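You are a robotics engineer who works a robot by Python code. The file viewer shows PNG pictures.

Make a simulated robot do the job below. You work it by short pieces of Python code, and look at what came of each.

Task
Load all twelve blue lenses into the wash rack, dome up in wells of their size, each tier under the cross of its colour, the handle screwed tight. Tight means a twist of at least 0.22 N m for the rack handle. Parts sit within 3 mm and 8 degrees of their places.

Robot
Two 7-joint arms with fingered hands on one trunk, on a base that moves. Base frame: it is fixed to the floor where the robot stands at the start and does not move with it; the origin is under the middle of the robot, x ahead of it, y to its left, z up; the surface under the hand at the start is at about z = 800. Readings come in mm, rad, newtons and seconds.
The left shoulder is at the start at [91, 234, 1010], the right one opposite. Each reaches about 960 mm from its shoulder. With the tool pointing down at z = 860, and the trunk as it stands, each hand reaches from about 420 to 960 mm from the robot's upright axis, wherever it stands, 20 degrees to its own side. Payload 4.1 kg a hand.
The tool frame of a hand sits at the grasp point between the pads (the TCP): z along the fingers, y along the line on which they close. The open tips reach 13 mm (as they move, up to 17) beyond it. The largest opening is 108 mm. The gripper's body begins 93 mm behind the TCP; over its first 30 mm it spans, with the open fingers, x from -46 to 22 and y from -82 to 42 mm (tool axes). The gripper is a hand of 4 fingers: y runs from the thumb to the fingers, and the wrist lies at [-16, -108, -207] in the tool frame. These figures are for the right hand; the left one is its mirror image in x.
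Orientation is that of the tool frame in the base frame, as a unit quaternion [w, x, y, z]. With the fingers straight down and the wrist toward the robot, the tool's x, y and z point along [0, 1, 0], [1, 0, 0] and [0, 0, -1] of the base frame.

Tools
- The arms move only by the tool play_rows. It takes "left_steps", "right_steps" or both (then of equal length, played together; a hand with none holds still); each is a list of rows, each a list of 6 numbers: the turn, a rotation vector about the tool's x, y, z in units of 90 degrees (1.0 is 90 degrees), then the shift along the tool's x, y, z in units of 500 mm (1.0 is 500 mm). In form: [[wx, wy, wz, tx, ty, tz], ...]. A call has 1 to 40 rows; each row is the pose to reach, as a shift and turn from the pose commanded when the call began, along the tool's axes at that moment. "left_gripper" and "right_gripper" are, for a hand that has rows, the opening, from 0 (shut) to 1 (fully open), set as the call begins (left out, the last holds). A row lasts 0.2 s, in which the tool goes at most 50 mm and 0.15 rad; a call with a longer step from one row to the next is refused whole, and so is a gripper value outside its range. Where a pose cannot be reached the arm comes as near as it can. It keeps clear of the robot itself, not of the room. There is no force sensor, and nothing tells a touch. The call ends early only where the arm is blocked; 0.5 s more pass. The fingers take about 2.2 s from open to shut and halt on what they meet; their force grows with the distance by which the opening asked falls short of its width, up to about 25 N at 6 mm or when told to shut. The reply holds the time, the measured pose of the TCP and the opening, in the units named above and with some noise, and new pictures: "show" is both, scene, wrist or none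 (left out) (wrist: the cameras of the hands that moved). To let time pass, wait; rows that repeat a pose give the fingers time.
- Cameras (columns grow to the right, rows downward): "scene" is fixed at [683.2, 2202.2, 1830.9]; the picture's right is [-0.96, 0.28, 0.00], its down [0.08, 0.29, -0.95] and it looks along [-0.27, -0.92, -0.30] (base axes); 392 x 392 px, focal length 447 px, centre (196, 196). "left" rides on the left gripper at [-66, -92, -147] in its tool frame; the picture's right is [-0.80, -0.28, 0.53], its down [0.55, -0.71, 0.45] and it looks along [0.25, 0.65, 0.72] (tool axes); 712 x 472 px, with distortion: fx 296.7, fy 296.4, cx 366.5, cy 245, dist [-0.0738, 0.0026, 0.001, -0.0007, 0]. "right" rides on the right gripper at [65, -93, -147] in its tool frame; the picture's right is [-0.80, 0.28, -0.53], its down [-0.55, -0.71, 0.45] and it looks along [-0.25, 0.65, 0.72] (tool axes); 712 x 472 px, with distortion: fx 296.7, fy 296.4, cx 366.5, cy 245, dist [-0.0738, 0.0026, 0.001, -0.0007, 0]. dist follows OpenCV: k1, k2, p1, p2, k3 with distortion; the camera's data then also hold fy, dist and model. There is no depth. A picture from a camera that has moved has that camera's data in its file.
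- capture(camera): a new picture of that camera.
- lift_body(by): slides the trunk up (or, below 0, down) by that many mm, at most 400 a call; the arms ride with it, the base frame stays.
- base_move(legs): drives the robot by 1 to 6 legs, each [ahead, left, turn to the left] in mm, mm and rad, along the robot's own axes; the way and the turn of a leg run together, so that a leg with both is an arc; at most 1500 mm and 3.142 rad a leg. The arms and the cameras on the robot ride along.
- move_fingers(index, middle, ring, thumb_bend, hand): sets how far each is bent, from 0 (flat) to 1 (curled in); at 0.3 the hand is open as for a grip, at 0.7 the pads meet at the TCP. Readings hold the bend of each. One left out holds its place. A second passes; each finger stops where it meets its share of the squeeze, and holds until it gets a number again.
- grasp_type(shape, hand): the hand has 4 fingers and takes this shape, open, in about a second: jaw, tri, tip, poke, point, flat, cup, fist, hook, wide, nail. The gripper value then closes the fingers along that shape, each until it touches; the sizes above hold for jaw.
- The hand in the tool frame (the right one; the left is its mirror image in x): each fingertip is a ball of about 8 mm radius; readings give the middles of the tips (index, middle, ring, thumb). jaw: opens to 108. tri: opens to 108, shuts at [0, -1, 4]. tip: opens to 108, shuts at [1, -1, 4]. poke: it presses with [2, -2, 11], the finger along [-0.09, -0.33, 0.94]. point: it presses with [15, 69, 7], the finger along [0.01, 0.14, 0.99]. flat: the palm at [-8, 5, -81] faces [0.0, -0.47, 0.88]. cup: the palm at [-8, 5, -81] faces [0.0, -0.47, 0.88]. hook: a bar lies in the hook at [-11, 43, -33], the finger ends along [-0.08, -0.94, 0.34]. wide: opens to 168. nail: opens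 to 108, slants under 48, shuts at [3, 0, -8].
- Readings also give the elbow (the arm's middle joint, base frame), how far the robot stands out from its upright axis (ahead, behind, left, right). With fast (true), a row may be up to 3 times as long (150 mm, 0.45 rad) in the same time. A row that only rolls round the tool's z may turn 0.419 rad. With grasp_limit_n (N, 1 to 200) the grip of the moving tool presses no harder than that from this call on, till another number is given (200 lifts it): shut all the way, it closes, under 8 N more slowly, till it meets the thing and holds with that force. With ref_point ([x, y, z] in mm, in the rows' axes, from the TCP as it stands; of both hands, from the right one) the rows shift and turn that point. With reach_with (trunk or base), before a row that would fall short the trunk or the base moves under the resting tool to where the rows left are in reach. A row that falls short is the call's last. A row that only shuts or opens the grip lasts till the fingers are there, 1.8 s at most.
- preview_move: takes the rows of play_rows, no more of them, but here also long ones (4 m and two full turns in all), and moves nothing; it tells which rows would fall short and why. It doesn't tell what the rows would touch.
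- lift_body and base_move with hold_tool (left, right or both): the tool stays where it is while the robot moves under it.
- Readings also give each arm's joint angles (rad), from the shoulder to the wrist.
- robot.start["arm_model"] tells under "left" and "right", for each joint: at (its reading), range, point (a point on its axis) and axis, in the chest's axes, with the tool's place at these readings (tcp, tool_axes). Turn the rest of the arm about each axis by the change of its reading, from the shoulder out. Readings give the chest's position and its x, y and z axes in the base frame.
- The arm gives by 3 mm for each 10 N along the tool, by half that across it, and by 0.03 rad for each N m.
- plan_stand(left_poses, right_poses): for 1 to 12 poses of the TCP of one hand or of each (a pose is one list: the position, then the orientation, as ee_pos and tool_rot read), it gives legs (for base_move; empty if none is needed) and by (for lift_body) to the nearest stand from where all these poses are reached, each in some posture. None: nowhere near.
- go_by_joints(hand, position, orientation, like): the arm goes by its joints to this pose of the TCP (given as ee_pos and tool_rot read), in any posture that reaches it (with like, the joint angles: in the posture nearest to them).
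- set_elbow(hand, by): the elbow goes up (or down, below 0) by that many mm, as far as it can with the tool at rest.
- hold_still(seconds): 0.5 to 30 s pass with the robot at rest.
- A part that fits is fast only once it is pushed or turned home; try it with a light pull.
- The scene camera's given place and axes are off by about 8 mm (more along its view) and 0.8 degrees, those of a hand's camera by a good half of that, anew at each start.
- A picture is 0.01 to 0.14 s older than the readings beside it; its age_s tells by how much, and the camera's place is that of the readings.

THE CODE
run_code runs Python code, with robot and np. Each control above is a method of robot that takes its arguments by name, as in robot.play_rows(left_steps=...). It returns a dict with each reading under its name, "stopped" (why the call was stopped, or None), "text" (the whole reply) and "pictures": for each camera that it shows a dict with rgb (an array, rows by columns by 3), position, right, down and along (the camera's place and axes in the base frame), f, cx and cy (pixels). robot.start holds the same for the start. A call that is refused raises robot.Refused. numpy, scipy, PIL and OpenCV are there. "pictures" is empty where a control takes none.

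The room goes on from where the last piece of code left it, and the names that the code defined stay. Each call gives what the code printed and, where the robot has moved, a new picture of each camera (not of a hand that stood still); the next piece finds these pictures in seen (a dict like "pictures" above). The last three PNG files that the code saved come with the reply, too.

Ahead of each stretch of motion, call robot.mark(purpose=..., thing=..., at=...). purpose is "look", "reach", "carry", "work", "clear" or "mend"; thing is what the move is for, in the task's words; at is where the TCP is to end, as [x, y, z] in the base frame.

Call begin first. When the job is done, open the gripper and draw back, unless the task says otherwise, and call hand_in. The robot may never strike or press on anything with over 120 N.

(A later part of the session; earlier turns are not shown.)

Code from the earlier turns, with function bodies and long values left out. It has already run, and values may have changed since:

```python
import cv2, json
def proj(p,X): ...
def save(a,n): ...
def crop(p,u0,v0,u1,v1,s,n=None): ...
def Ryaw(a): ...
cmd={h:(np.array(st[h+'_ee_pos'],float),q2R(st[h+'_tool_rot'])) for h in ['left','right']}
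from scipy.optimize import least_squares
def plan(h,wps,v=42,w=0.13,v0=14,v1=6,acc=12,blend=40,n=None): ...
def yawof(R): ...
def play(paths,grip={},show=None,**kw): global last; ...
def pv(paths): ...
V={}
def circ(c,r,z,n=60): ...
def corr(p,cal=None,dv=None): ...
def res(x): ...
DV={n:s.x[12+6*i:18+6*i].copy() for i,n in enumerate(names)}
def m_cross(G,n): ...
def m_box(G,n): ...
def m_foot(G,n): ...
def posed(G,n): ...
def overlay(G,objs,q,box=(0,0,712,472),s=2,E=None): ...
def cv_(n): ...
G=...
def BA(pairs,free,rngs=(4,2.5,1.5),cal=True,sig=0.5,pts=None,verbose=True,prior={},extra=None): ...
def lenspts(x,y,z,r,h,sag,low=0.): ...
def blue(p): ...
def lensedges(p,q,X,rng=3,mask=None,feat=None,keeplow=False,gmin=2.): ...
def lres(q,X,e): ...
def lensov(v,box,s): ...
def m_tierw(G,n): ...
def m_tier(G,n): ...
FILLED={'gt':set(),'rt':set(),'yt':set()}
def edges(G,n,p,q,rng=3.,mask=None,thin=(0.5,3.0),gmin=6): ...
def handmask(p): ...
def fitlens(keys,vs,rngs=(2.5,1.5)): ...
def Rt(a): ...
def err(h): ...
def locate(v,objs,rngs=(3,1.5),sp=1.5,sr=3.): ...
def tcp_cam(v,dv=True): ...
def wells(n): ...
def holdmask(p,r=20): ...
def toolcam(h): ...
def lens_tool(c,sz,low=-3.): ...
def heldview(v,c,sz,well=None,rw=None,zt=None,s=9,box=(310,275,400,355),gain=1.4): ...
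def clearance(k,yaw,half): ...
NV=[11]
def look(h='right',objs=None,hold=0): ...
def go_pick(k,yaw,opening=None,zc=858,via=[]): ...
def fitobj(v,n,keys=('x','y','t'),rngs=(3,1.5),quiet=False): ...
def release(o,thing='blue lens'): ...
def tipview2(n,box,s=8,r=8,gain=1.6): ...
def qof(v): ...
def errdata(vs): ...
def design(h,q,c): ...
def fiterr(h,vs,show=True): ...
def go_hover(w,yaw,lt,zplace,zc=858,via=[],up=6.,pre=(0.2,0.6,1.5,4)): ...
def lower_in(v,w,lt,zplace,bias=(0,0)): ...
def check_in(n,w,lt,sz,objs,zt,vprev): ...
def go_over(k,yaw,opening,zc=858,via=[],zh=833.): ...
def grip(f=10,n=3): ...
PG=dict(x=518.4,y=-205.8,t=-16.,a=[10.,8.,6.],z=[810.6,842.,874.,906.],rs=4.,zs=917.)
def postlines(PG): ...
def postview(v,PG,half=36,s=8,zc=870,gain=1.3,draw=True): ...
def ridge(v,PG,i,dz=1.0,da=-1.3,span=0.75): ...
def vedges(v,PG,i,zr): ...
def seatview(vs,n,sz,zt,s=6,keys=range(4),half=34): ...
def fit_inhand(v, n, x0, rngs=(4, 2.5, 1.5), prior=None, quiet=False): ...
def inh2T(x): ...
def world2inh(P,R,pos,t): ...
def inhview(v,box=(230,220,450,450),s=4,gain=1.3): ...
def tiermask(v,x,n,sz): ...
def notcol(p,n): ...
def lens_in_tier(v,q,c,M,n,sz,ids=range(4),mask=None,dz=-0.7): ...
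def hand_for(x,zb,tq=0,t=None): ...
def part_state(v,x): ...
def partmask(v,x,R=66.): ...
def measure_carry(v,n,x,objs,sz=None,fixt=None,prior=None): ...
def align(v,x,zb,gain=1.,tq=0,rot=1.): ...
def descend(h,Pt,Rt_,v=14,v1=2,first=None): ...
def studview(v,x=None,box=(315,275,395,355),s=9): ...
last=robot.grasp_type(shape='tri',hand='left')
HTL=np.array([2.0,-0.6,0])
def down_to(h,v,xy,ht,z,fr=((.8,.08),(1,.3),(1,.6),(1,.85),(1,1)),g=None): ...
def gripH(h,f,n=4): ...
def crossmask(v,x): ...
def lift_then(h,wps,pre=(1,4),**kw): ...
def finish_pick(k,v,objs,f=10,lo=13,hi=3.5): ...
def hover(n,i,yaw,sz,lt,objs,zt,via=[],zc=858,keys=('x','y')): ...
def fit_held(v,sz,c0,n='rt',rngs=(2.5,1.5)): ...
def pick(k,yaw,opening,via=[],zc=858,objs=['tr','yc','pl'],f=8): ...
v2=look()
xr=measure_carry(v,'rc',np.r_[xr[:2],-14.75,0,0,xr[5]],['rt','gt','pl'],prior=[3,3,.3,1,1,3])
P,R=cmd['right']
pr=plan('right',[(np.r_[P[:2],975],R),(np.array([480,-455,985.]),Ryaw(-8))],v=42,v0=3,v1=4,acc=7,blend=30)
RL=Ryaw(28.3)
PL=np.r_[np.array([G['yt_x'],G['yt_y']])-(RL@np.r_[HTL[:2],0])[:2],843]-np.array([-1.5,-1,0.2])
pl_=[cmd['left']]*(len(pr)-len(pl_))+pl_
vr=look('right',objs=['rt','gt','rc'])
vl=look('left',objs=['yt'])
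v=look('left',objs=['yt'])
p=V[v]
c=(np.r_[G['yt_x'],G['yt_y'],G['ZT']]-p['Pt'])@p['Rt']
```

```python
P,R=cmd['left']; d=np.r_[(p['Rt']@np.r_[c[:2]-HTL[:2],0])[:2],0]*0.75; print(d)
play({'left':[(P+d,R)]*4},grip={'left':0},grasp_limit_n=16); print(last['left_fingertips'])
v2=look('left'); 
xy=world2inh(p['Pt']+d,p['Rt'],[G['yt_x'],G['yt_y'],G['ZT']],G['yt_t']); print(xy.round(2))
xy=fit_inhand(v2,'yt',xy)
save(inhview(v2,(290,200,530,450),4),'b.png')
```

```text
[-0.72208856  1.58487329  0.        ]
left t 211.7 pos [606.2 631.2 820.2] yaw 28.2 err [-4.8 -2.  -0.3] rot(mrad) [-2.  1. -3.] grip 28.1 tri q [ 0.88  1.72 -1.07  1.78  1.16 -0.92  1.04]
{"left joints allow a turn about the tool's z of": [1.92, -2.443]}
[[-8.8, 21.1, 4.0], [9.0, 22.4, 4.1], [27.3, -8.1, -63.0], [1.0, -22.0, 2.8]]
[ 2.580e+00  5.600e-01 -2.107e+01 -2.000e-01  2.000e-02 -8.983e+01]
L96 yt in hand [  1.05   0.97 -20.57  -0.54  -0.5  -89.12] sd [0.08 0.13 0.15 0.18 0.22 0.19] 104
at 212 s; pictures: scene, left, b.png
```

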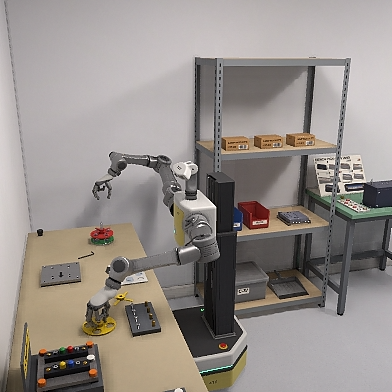

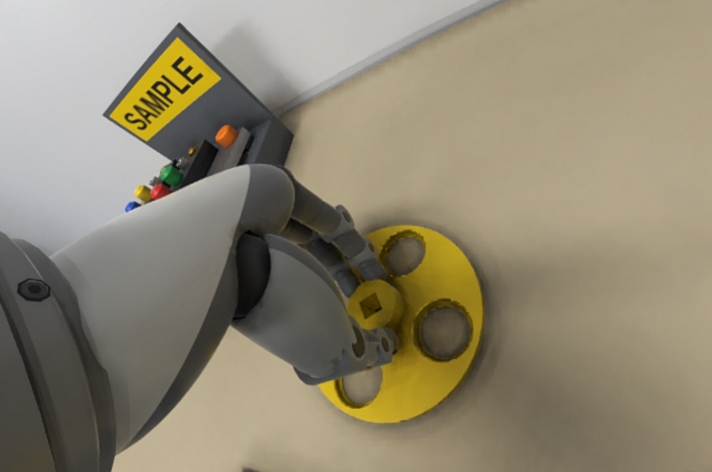

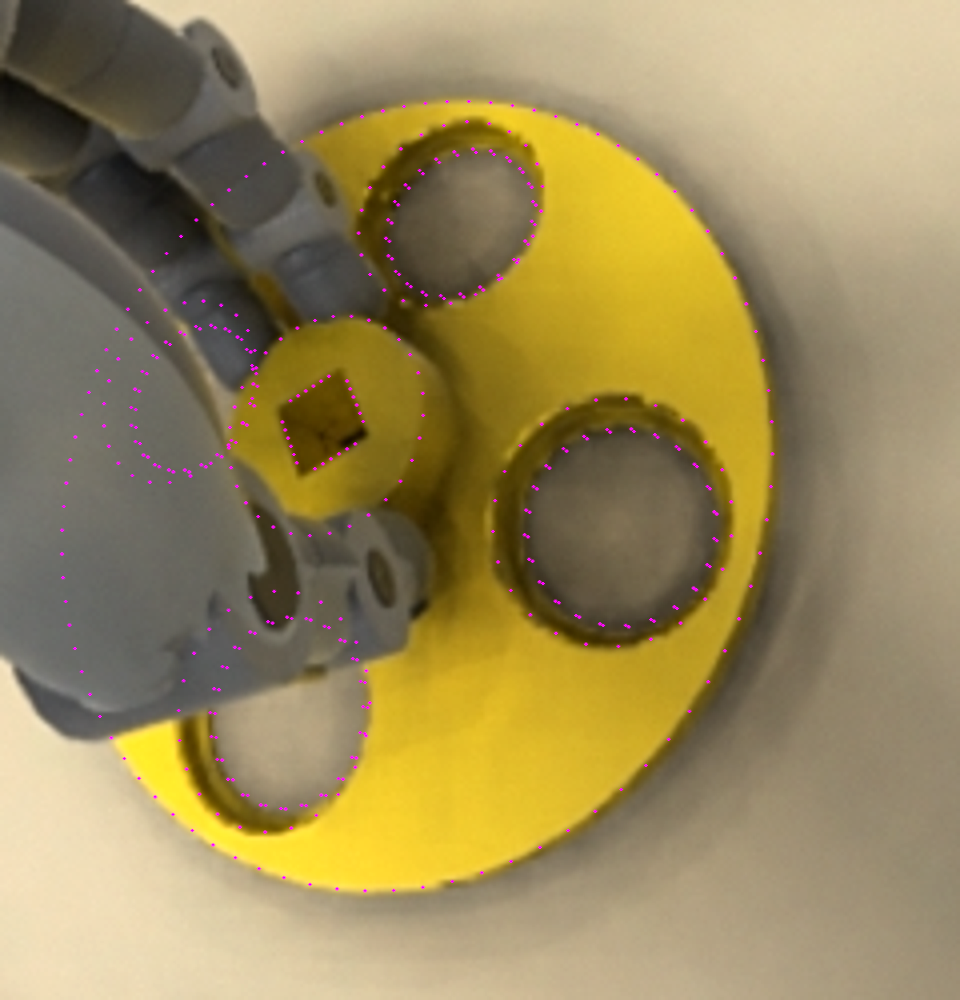

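```python
xa=xy.copy(); xa[3:5]=0
tq=min(range(-2,2),key=lambda t:abs(yawof(hand_for(xa,923,t)[1])+15)); Ph,Rh=hand_for(xa,923,tq); print(tq,Ph,yawof(Rh)); Ph=Ph-np.array([-1,-1.5,2.])
P,R=cmd['left']
robot.mark(purpose='carry',thing='yellow tier',at=[518.7,-205.6,897.])
p=lift_then('left',[(np.r_[P[:2],900],R),(np.array([585,330,965.]),Ryaw(13)),(np.r_[Ph[:2],975],Rh),(Ph,Rh)],pre=(0.3,1,3),v=46,v0=6,v1=1.5,acc=7,blend=[40,100,20])
for a,b in p: print(np.round(a,1),round(yawof(b),1))
assert pv({'left':p}); play({'left':p})
v=look('left'); xy=measure_carry(v,'yt',xy,['rt','gt','pl'])
save(np.hstack([inhview(v,(290,200,530,450),4),cv2.resize(studview(v,box=(320,260,420,360),s=9),(1000,1000))]),'b.png'); print(last['left_fingertips'])
vr=look('right'); save(crop(V[vr],0,0,300,300,4),'a.png')
```

```text
0 [ 519.36703513 -206.8695098   943.5656253 ] -15.076614254337262
[611.  633.2 820.8] 28.3
[611.  633.2 821.5] 28.3
[611.  633.2 823.5] 28.3
[611.  633.2 831.1] 28.3
[611.  633.2 845.5] 28.3
[611.  632.9 866.8] 28.3
[610.2 623.1 892.6] 28.3
[607.6 593.  908.6] 26.3
[604.1 552.4 917.3] 24.2
[600.3 508.2 926.8] 22.0
[596.5 463.9 936.3] 19.8
[592.7 419.7 945.7] 17.5
[588.6 375.2 953.9] 15.4
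[584.2 330.5 960.1] 13.6
[579.4 285.6 964.4] 11.0
[574.2 240.5 966.6] 8.3
[568.8 195.5 967.5] 5.9
[563.3 150.4 968.4] 3.6
[557.9 105.4 969.2] 1.2
[552.4  60.3 970. ] -1.1
[547.   15.2 970.9] -3.5
[541.6 -29.6 971.7] -5.9
[536.6 -71.  972.5] -8.0
[ 532.2 -107.6  973.2] -9.9
[ 528.3 -139.5  973.8] -11.6
[ 525.  -166.6  974.3] -13.0
[ 522.3 -189.2  974.5] -14.4
[ 520.6 -203.2  966.1] -15.1
[ 520.4 -205.4  953.3] -15.1
[ 520.4 -205.4  945.1] -15.1
[ 520.4 -205.4  941.6] -15.1
31 rows OK
left t 219.1 pos [ 518.9 -207.6  941.6] yaw -15.0 err [-1.5 -2.2  0. ] rot(mrad) [-2.  3.  2.] grip 26.5 tri q [ 1.82  0.32 -1.22  1.89  1.18 -1.61  1.68]
{"left joints allow a turn about the tool's z of": [2.793, -1.396]}
L97 yt in hand [  0.39   0.76 -20.68  -0.11   1.02 -89.56] sd [0.08 0.13 0.16 0.19 0.24 0.2 ] 90
L97 true [ 519.9 -206.7  940.8] -cmd [-0.5 -1.3 -0.7] [-1.   0.4  1.2] sd [0.3  0.17 0.62 1.21 2.56 0.52]
part: off post [ 0.56 -0.53] bottom z 920.2 turn err -0.37 tilt [0.19 1.08]
[[-9.6, 21.1, 3.8], [11.1, 21.5, 4.1], [26.6, -4.2, -71.4], [1.0, -22.0, 2.8]]
at 219 s; pictures: scene, left, b.png, a.png
```

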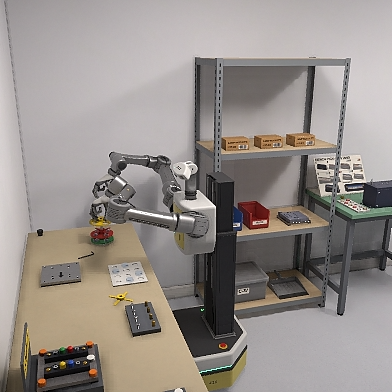

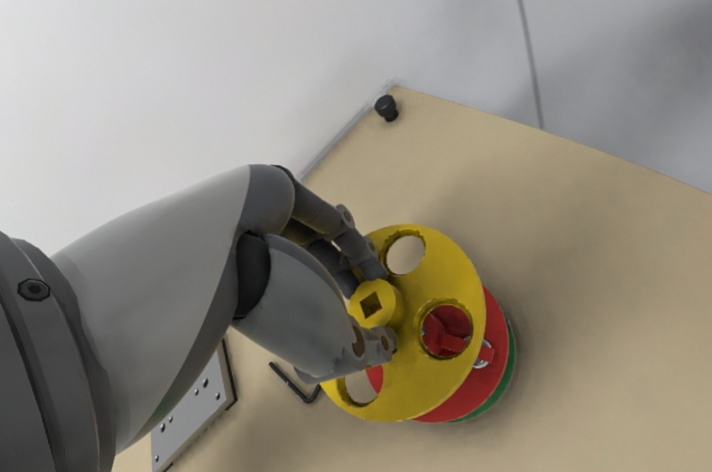

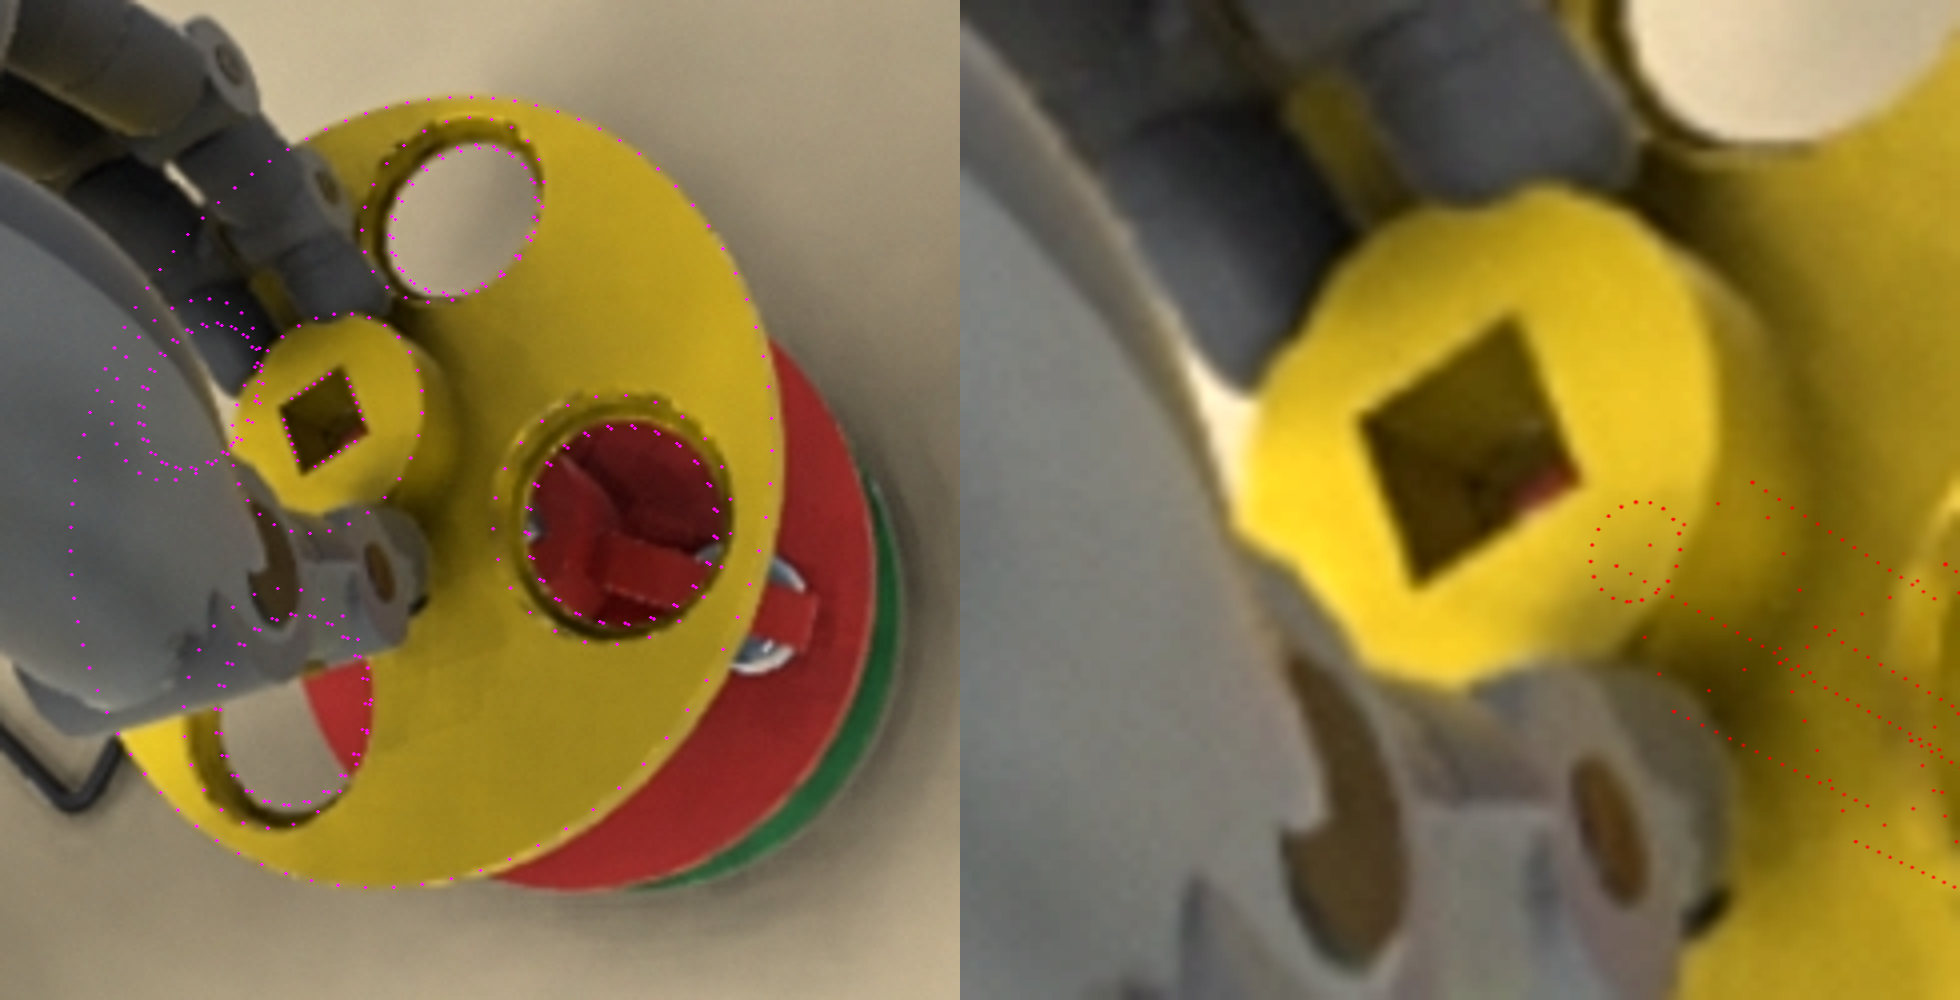

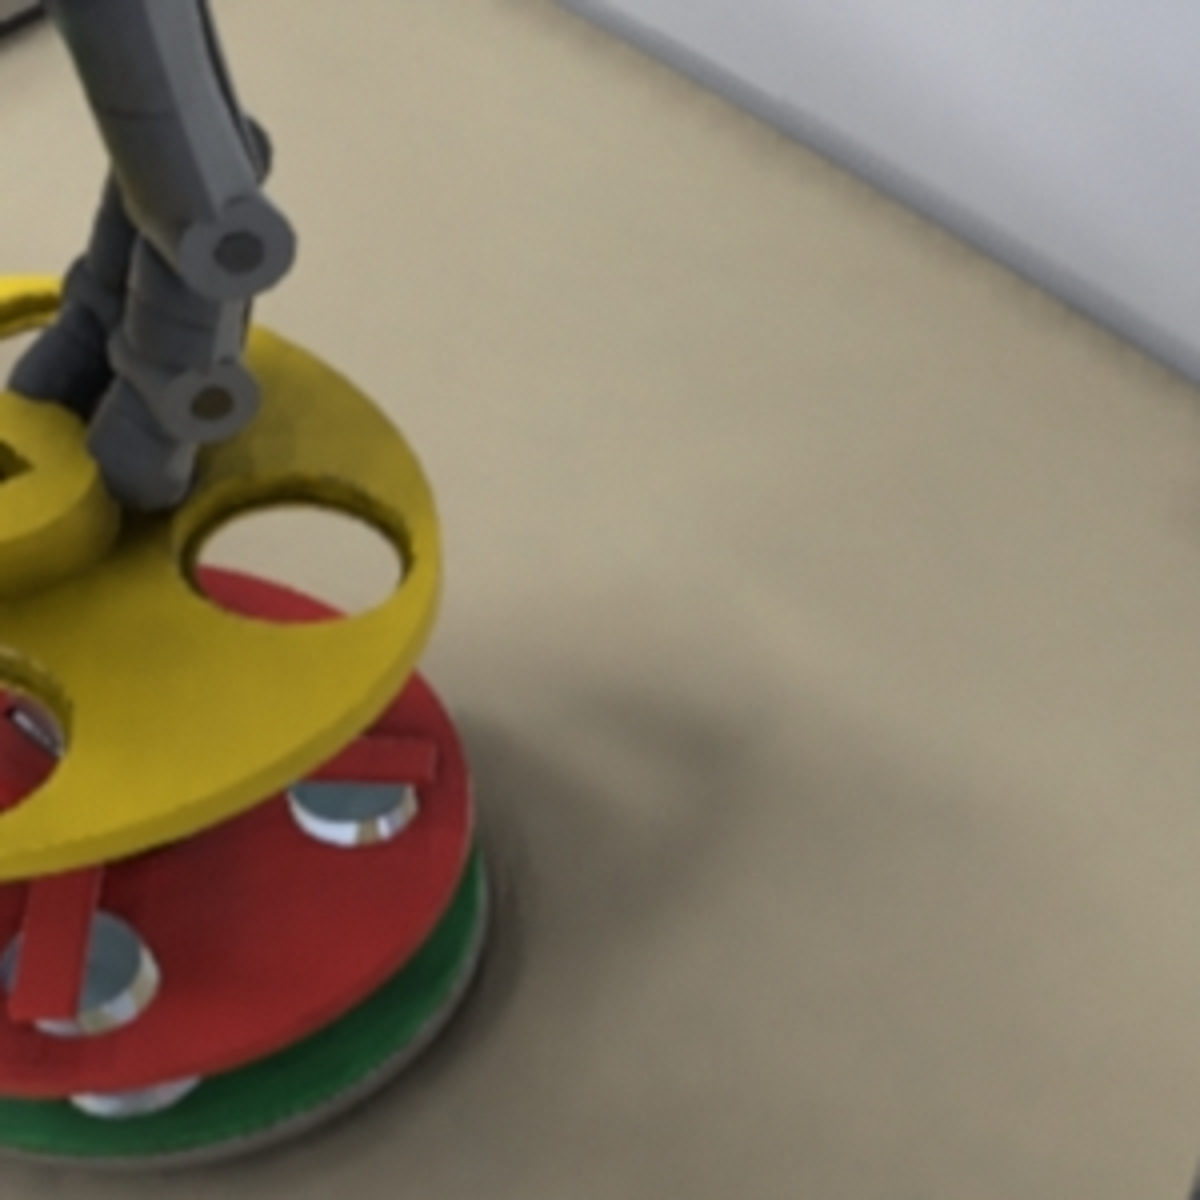

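```python
def side_locate(vr,pos,objs=('rt','gt','rc'),v0='R93'):
    p=V[vr]; DV[vr]=DV[v0].copy()+np.r_[V[v0]['P']-p['P'],0,0,0]*0
    m=handmask(p); q=corr(p,dv=DV[vr])
    X=np.vstack([circ(pos[:2],67,pos[2]-1),circ(pos[:2],67,pos[2]+7)]); cv2.fillConvexPoly(m,cv2.convexHull(proj(q,X).astype(np.int32)),1)
    p['mask']=m; d,sd=locate(vr,list(objs)); P_,R_=tcp_cam(vr); print(vr,P_.round(1),sd.round(2)); p['mask']=handmask(p)
def joint_fit(n,vs,x0,rngs=(3,1.5),pr=(3,3,3,2,2,3)):
    g=dict(G); ks=[n+'_'+a for a in('x','y','z','rx','ry','t')]; x=np.array(x0,float); x0=x.copy()
    for rng in rngs:
        g.update(zip(ks,x)); E=[(cv_(u),edges(g,n,V[u],cv_(u),rng,mask=handmask(V[u]))) for u in vs]
        def f(y):
            g.update(zip(ks,y)); X=posed(g,n)[0]; r=np.concatenate([np.sum((proj(q,X[ii])-uv)*nn,1) for q,(ii,uv,nn) in E])/.35
            return np.r_[np.sign(r)*np.sqrt(np.log1p((r*1.5)**2))/1.5,(y-x0)/np.array(pr)]
        s=least_squares(f,x); x=s.x
    sd=np.sqrt(np.diag(np.linalg.inv(s.jac.T@s.jac))); g.update(zip(ks,x))
    print(n,vs,'off',np.round(x[:2]-[PG['x'],PG['y']],2),'z %.2f'%x[2],'tilt',x[3:5].round(2),'turn %.2f'%(x[5]-PG['t']),'sd',sd.round(2),[len(e[1][0]) for e in E]); return x,g
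pos,Mw=part_state(v,xy)
side_locate(vr,pos)
x0=np.r_[pos,-1,0.2,PG['t']]
xw,g=joint_fit('yt',[vr],x0); xw,g=joint_fit('yt',[v],x0); xw,g=joint_fit('yt',[vr,v],x0)
save(overlay(g,['yt','rt'],cv_(vr),(0,50,200,300),6),'a.png')
```

```text
part: off post [ 0.56 -0.53] bottom z 920.2 turn err -0.37 tilt [0.19 1.08]
R98 [ 480.9 -455.   985.5] [0.84 0.68 1.29 2.79 2.87 2.72]
yt ['R98'] off [ 0.16 -0.74] z 920.80 tilt [-0.36  0.58] turn 1.74 sd [0.49 0.46 0.72 0.29 0.38 0.33] [44]
yt ['L97'] off [ 0.56 -0.54] z 920.14 tilt [-1.11  0.2 ] turn -0.30 sd [0.15 0.06 0.16 0.2  0.22 0.19] [89]
yt ['R98', 'L97'] off [ 0.65 -0.51] z 920.14 tilt [-0.81 -0.09] turn -0.12 sd [0.11 0.06 0.13 0.11 0.15 0.2 ] [43, 92]
at 219 s; pictures: a.png
```

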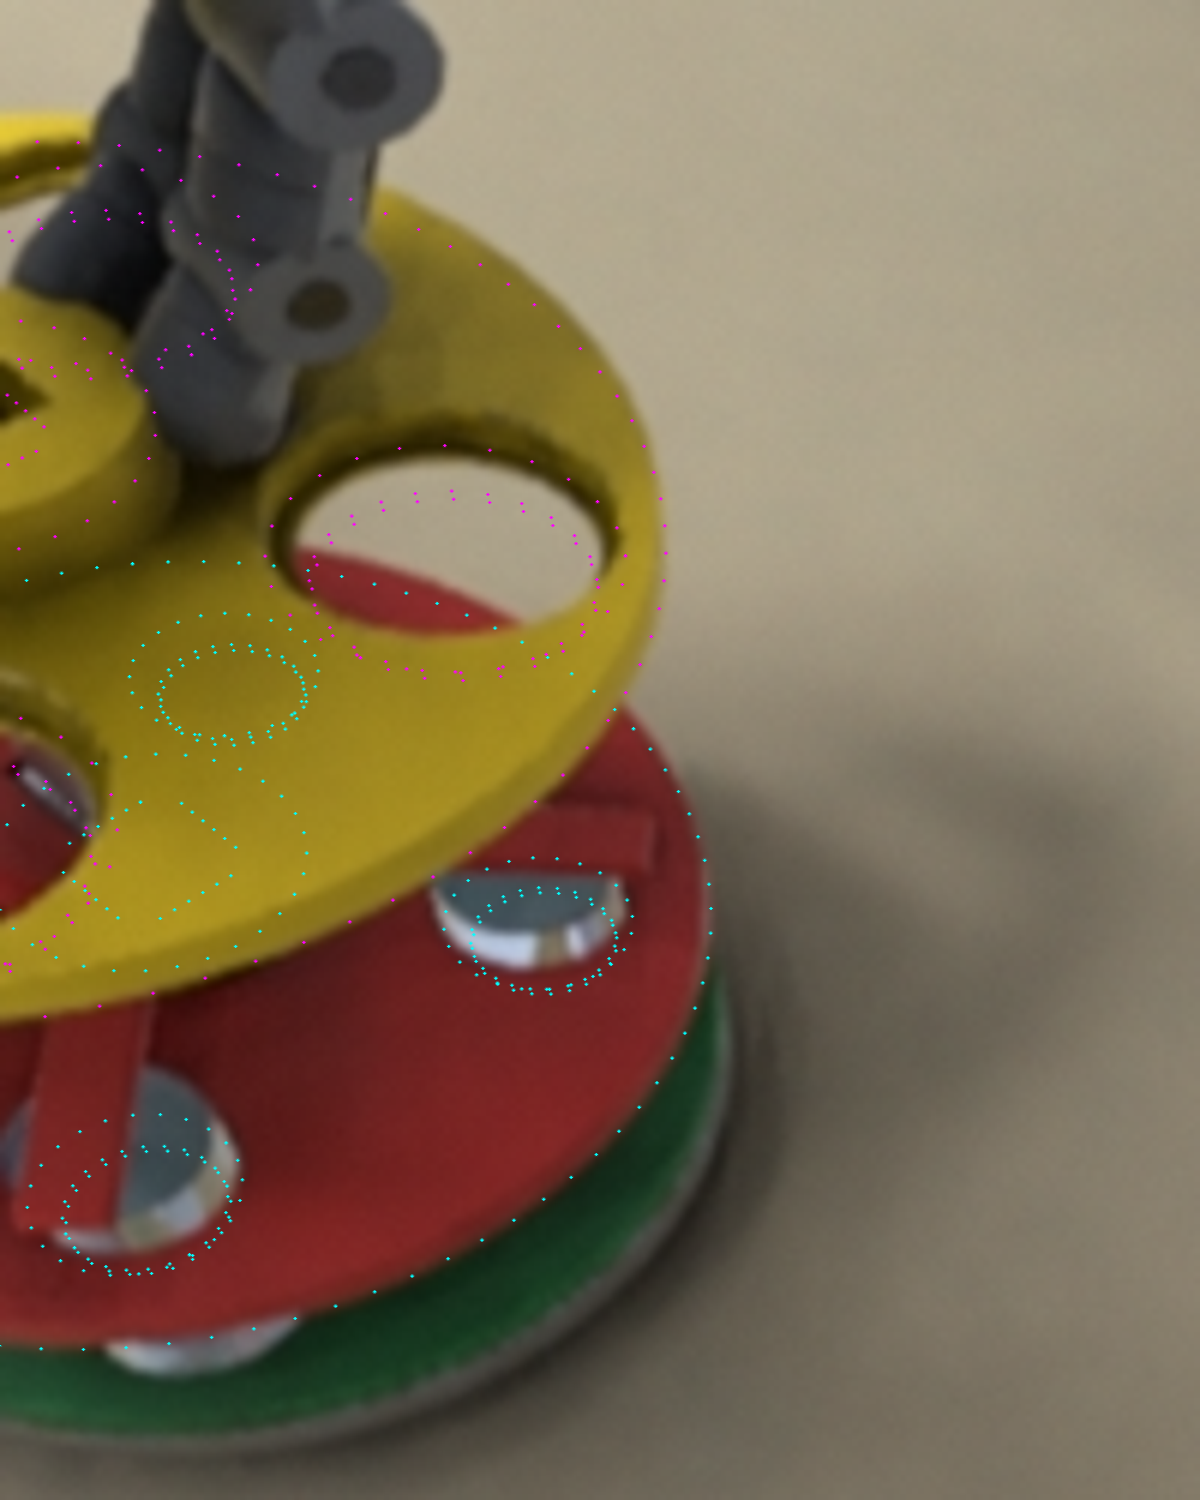

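```python
def side(v0='R93',pos=None,relocate=True):
    r=robot.capture(camera='right')['pictures']['right']; n='S'+str(NV[0]); NV[0]+=1
    V[n]=dict(V[v0]); V[n]['rgb']=r['rgb']; V[n]['name']=n; DV[n]=DV[v0].copy(); V[n]['filled']={k:set(s) for k,s in FILLED.items()}
    # small image shift against the reference (trunk sway)
    a=cv2.cvtColor(V[v0]['rgb'],cv2.COLOR_RGB2GRAY).astype(np.float32); b=cv2.cvtColor(r['rgb'],cv2.COLOR_RGB2GRAY).astype(np.float32)
    for nm,(u0,w0,u1,w1) in dict(knob=(295,100,365,160),rack=(0,235,130,300)).items():
        Wm=np.eye(2,3,dtype=np.float32)
        try:
            _,Wm=cv2.findTransformECC(a[w0:w1,u0:u1],b[w0:w1,u0:u1],Wm,cv2.MOTION_TRANSLATION); print(nm,'shift px',Wm[:,2].round(2))
        except Exception as e: print(nm,'fail')
    return n
vs=side()
p_=V[vs]; m=handmask(p_); q=cv_(vs); X=np.vstack([circ(pos[:2],67,pos[2]-1),circ(pos[:2],67,pos[2]+7)]); cv2.fillConvexPoly(m,cv2.convexHull(proj(q,X).astype(np.int32)),1)
p_['mask']=m; print(locate(vs,['rt','gt','rc'],rngs=(1.5,1.2))[0]-DV['R93'])
xw,g=joint_fit('yt',[vs],x0); xw,g=joint_fit('yt',[vs,v],x0)
save(overlay(g,['yt','rt'],cv_(vs),(0,50,200,300),6),'a.png')
```

```text
knob shift px [-0.01 -0.79]
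rack shift px [-0.81 -0.84]
[-0.24617149 -0.43307623 -1.32104534 -0.02091381 -0.25961651 -1.78164447]
yt ['S99'] off [ 1.54 -0.06] z 919.55 tilt [-1.74  0.03] turn 1.93 sd [0.35 0.35 0.49 0.21 0.22 0.22] [66]
yt ['S99', 'L97'] off [ 0.72 -0.4 ] z 920.20 tilt [-1.62 -0.15] turn 0.79 sd [0.12 0.07 0.15 0.13 0.13 0.22] [62, 88]
at 219 s; pictures: a.png
```

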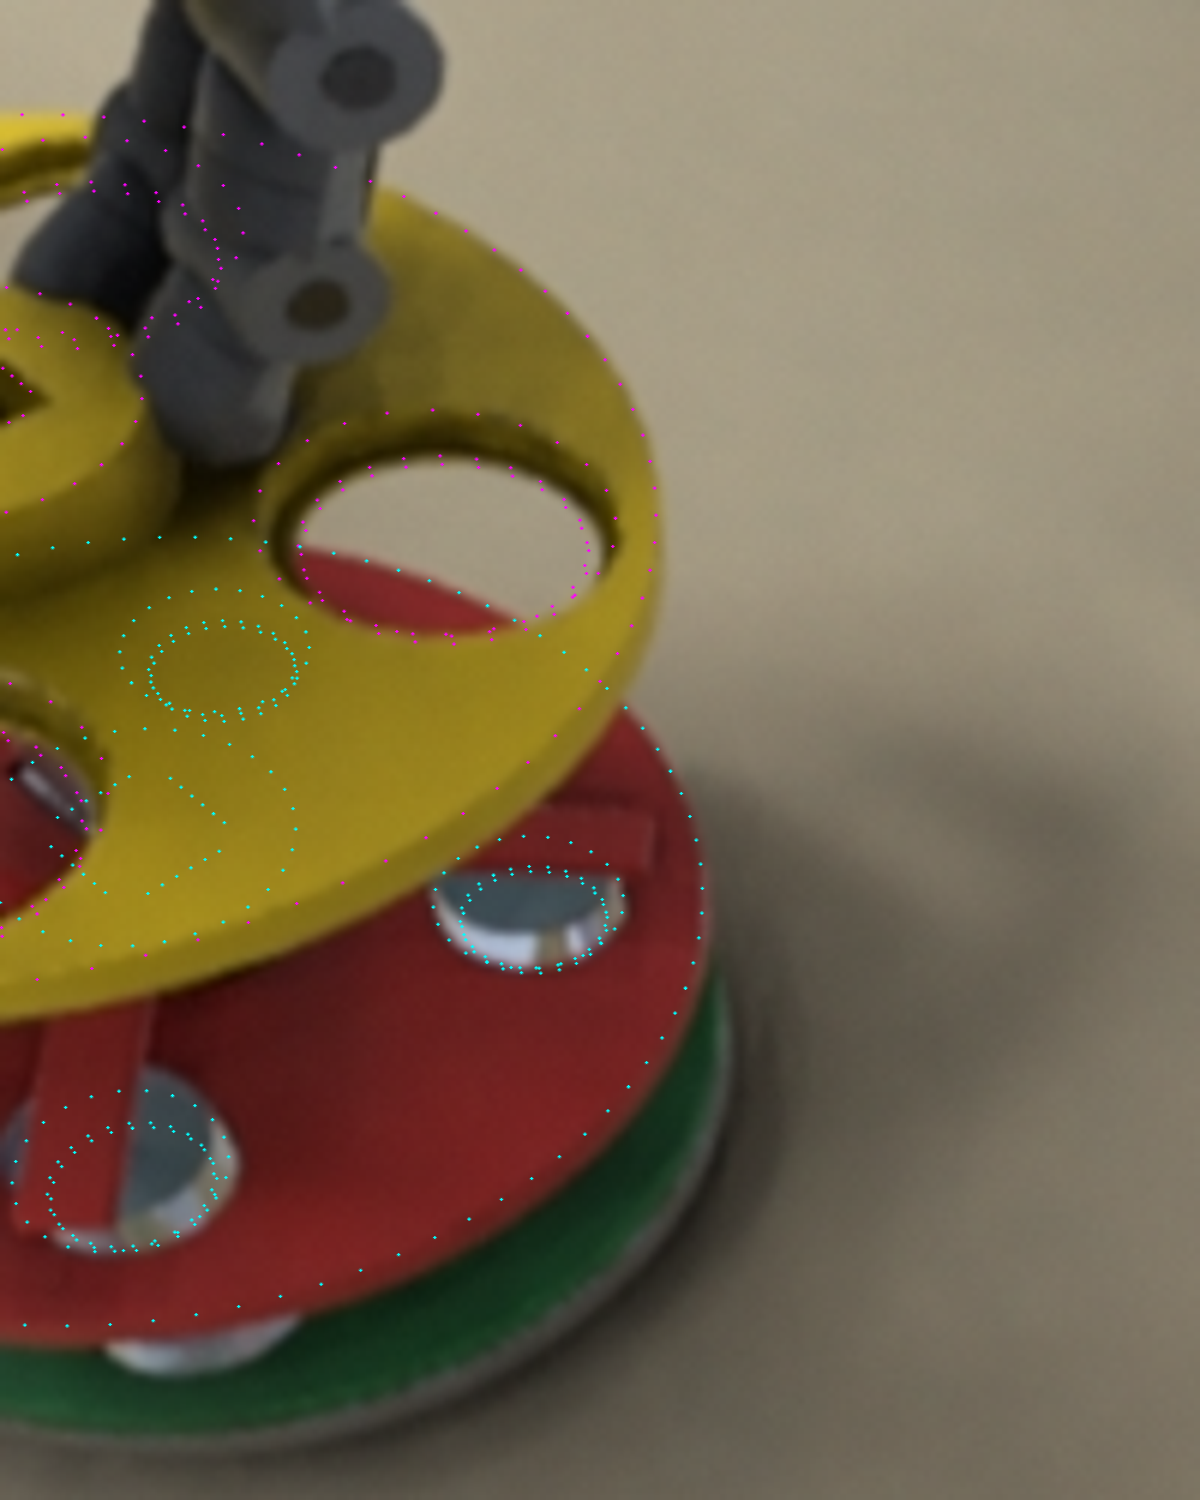

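```python
Pn,Rn=align(v,xy,910.5,gain=0.8,rot=0.9)
P,R=cmd['left']
def glide(h,Pn,Rn,fr):
    P,R=cmd[h]; return play({h:[(np.r_[Pn[:2],P[2]+(Pn[2]-P[2])*f],Rn) for f in fr]})
glide('left',Pn,Rn,(.1,.4,.8,1))
v=look('left'); xy=measure_carry(v,'yt',xy,['rt','gt','pl'])
pos,Mw=part_state(v,xy)
def side_fit(n,pos,v):
    vs=side(); p_=V[vs]; m=handmask(p_); q=cv_(vs); X=np.vstack([circ(pos[:2],67,pos[2]-1),circ(pos[:2],67,pos[2]+7)]); cv2.fillConvexPoly(m,cv2.convexHull(proj(q,X).astype(np.int32)),1)
    p_['mask']=m; DV[vs]=DV['S99'].copy(); locate(vs,['rt','gt'],rngs=(1.5,1.2))
    x0=np.r_[pos,0,0,PG['t']]; joint_fit(n,[vs],x0); xw,g=joint_fit(n,[vs,v],x0); return vs,xw,g
vs,xw,g=side_fit('yt',pos,v)
save(np.hstack([inhview(v,(290,200,530,450),4),cv2.resize(studview(v,box=(320,260,420,360),s=9),(1000,1000))]),'b.png'); print(last['left_fingertips'])
```

```text
corr [-0.49  0.12 -9.68] [ 0.97 -0.16  0.33]
left t 220.4 pos [ 518.8 -206.7  933.3] yaw -14.5 err [-1.1 -1.5  1.4] rot(mrad) [-3.  4.  5.] grip 26.5 tri q [ 1.82  0.31 -1.23  1.88  1.17 -1.62  1.69]
{"left joints allow a turn about the tool's z of": [2.793, -1.396]}
L100 yt in hand [  0.39   0.81 -20.61  -0.24   1.01 -89.16] sd [0.08 0.13 0.16 0.18 0.24 0.21] 92
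L100 true [ 520.2 -206.6  932. ] -cmd [ 0.3 -1.4  0.1] [-1.9  1.3  4.4] sd [0.27 0.16 0.62 1.19 2.6  0.5 ]
part: off post [ 0.82 -0.15] bottom z 911.4 turn err 0.54 tilt [-0.06  0.18]
part: off post [ 0.82 -0.15] bottom z 911.4 turn err 0.54 tilt [-0.06  0.18]
knob shift px [-0.02 -0.79]
rack shift px [-0.95 -0.87]
yt ['S101'] off [1.69 0.41] z 911.30 tilt [-0.74  0.05] turn 0.27 sd [0.32 0.33 0.47 0.17 0.21 0.25] [68]
yt ['S101', 'L100'] off [ 0.96 -0.09] z 911.49 tilt [-0.35 -0.61] turn 0.65 sd [0.11 0.06 0.14 0.15 0.12 0.19] [55, 89]
[[-9.6, 21.1, 3.8], [11.1, 21.5, 4.1], [26.6, -4.2, -71.4], [1.0, -22.0, 2.8]]
at 220 s; pictures: scene, left, b.png
```

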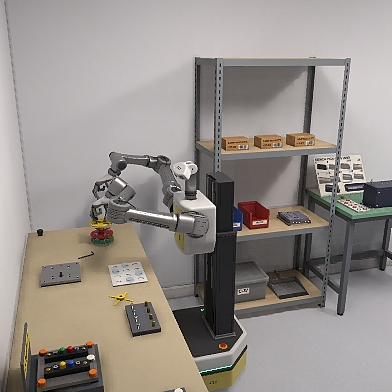

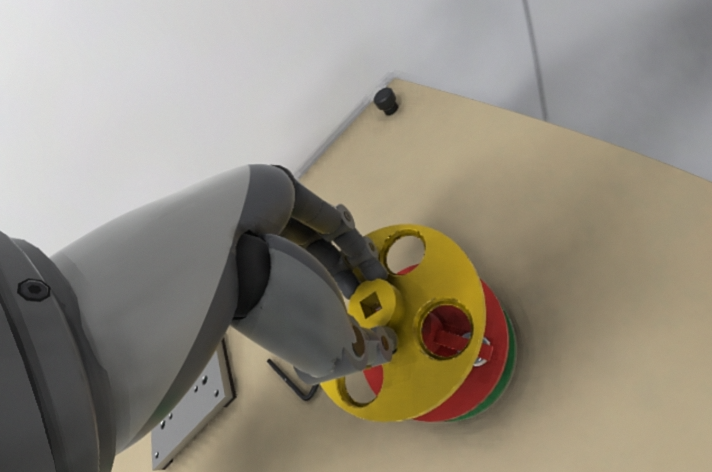

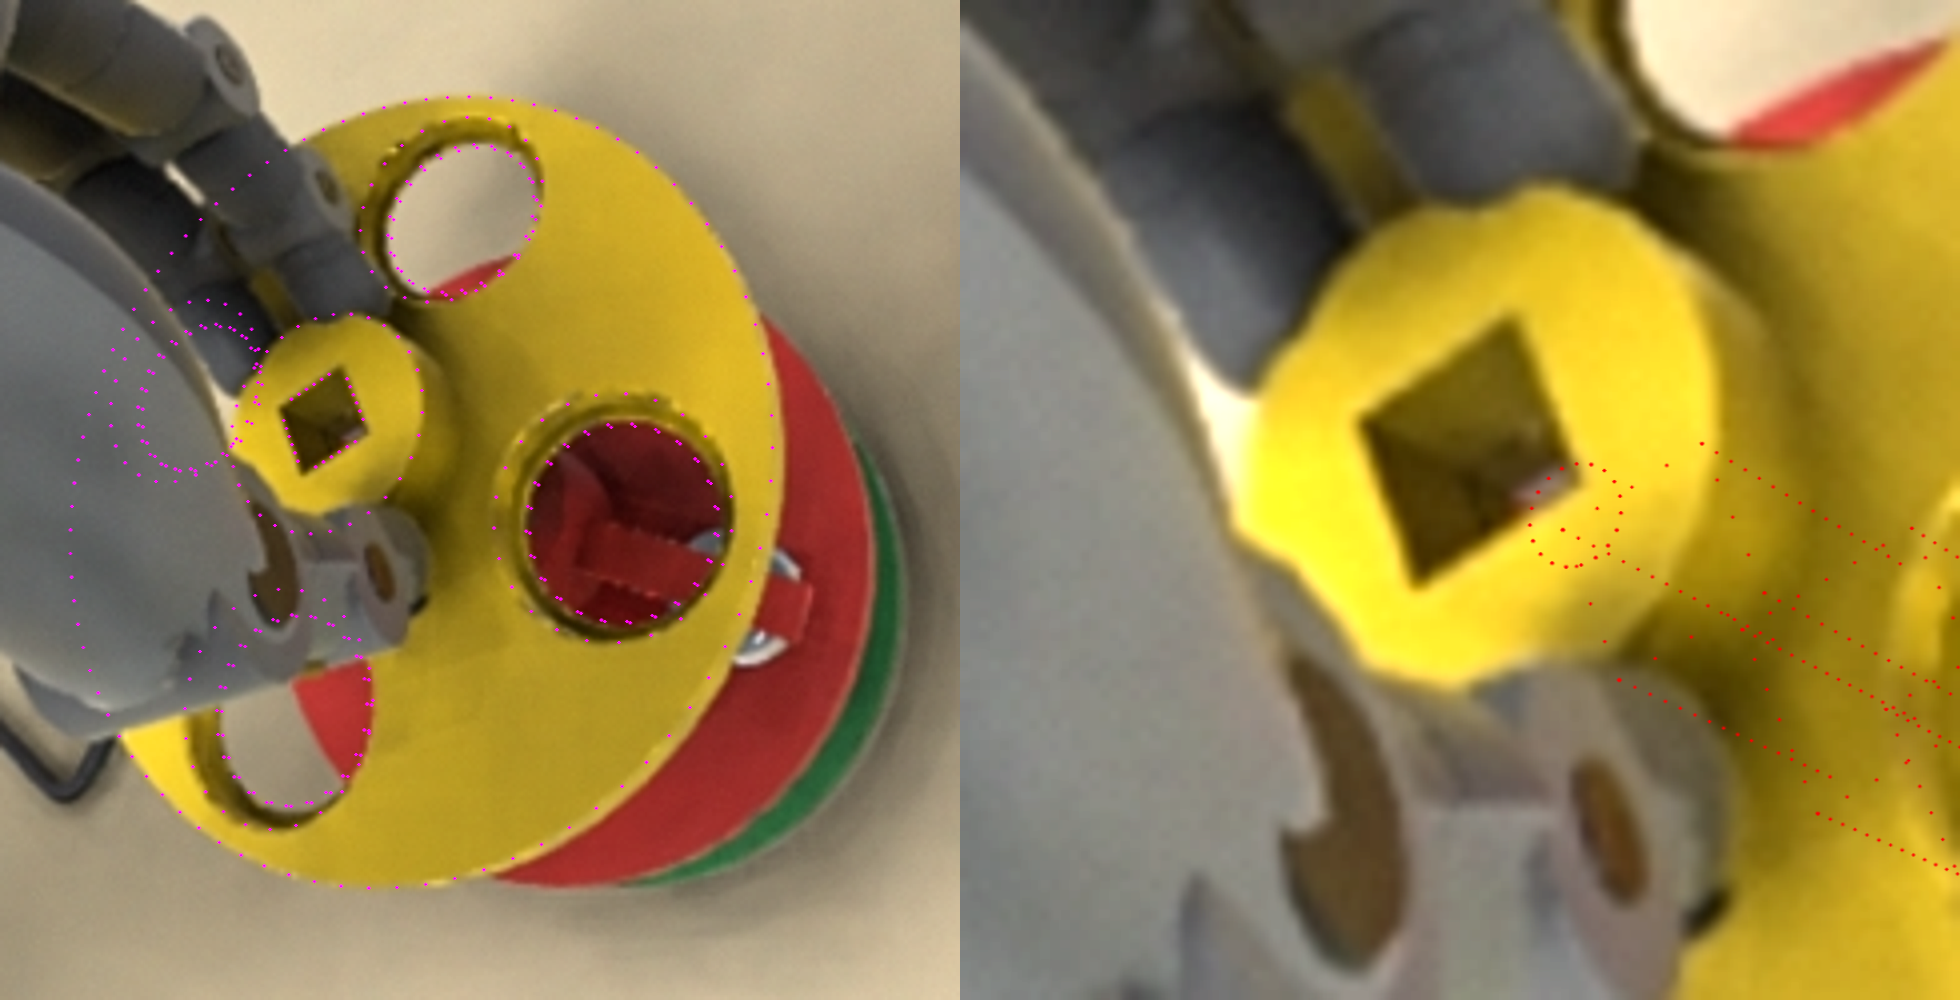

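```python
Pn,Rn=align(v,xy,900.5,gain=1.1,rot=0.7)
glide('left',Pn,Rn,(.05,.25,.5,.75,.92,1))
v=look('left'); xy=measure_carry(v,'yt',xy,['rt','gt','pl'])
pos,Mw=part_state(v,xy)
vs,xw,g=side_fit('yt',pos,v)
save(np.hstack([inhview(v,(290,200,530,450),4),cv2.resize(studview(v,box=(320,260,420,360),s=9),(1000,1000))]),'b.png'); print(last['left_fingertips'])
```

```text
corr [ -0.88   0.09 -10.88] [ 0.13  0.04 -0.38]
left t 222.1 pos [ 517.2 -207.5  922. ] yaw -15.0 err [-1.8 -2.3  1. ] rot(mrad) [ 1. -0.  3.] grip 26.5 tri q [ 1.81  0.3  -1.25  1.9   1.15 -1.62  1.7 ]
{"left joints allow a turn about the tool's z of": [2.967, -1.396]}
L102 yt in hand [  0.16   0.59 -20.57  -0.37   1.33 -91.28] sd [0.08 0.13 0.15 0.19 0.25 0.19] 87
L102 true [ 518.4 -206.2  921.1] -cmd [-0.6 -1.   0.1] [ 4.5 -1.   2.3] sd [0.27 0.2  0.66 1.24 2.69 0.59]
part: off post [-0.75  0.23] bottom z 900.6 turn err -2.08 tilt [-0.2   0.03]
part: off post [-0.75  0.23] bottom z 900.6 turn err -2.08 tilt [-0.2   0.03]
knob shift px [-0.06 -0.78]
rack shift px [-1.33 -0.57]
yt ['S103'] off [0.14 0.63] z 900.19 tilt [-0.42 -0.25] turn 0.09 sd [0.32 0.33 0.49 0.19 0.22 0.38] [71]
yt ['S103', 'L102'] off [-0.53  0.34] z 900.62 tilt [-0.46 -0.5 ] turn 0.57 sd [0.11 0.06 0.14 0.13 0.13 0.24] [74, 80]
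[[-9.6, 21.1, 3.8], [9.1, 21.1, 4.2], [26.6, -4.2, -71.4], [1.0, -22.0, 2.8]]
at 222 s; pictures: scene, left, b.png
```

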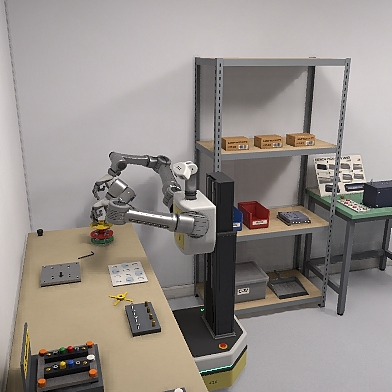

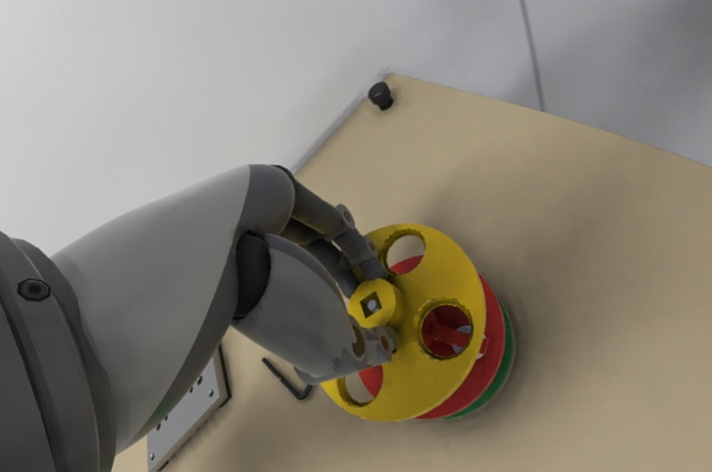

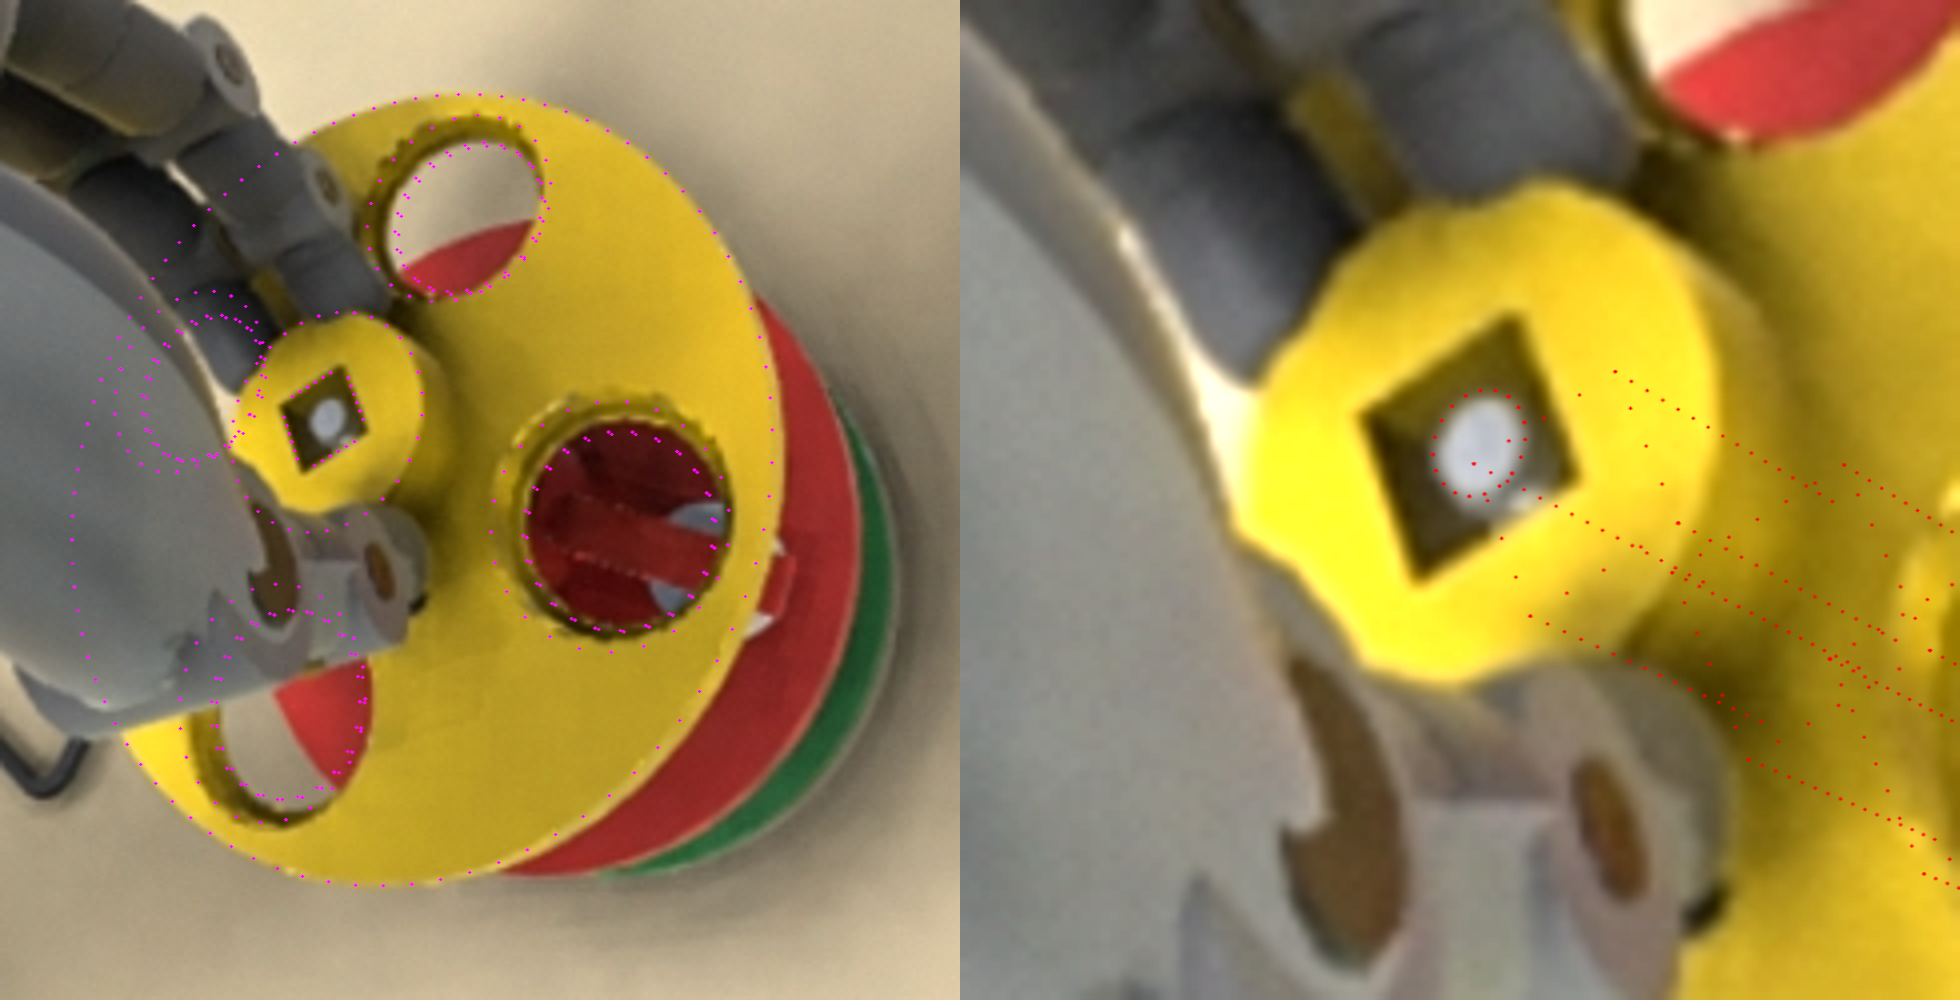

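```python
P,R=cmd['left']; Pn=P+[0.4,-0.1,876.0-900.6]
glide('left',Pn,R,(.05,.2,.4,.6,.78,.91,.97,1))
v=look('left'); xy[5]=-89.2; xy=measure_carry(v,'yt',xy,['rt','gt','pl'])
pos,Mw=part_state(v,xy)
vs=side(); save(crop(V[vs],0,50,200,310,6),'a.png')
save(np.hstack([inhview(v,(290,200,530,450),4),cv2.resize(studview(v,box=(300,240,400,340),s=9),(1000,1000))]),'b.png'); print(last['left_fingertips'])
```

```text
left t 224.2 pos [ 517.5 -206.7  898. ] yaw -15.0 err [-1.9 -1.4  1.6] rot(mrad) [1. 2. 3.] grip 26.9 tri q [ 1.77  0.29 -1.28  1.9   1.11 -1.6   1.71]
{"left joints allow a turn about the tool's z of": [2.967, -1.571]}
L104 yt in hand [  0.48   1.2  -20.63  -0.48   0.81 -88.59] sd [0.08 0.15 0.17 0.18 0.28 0.17] 65
L104 true [ 518.3 -206.7  898.9] -cmd [-1.1 -1.5  2.5] [ 4.1 -1.2  1. ] sd [0.97 0.94 0.97 1.52 2.85 1.93]
part: off post [-1.33  0.11] bottom z 878.3 turn err 0.54 tilt [-0.44 -0.43]
part: off post [-1.33  0.11] bottom z 878.3 turn err 0.54 tilt [-0.44 -0.43]
knob shift px [-0.1  -0.75]
rack shift px [-2.25  0.02]
[[-8.5, 21.1, 3.8], [9.1, 21.1, 4.2], [26.6, -4.2, -71.4], [1.0, -22.0, 2.8]]
at 224 s; pictures: scene, left, a.png, b.png
```

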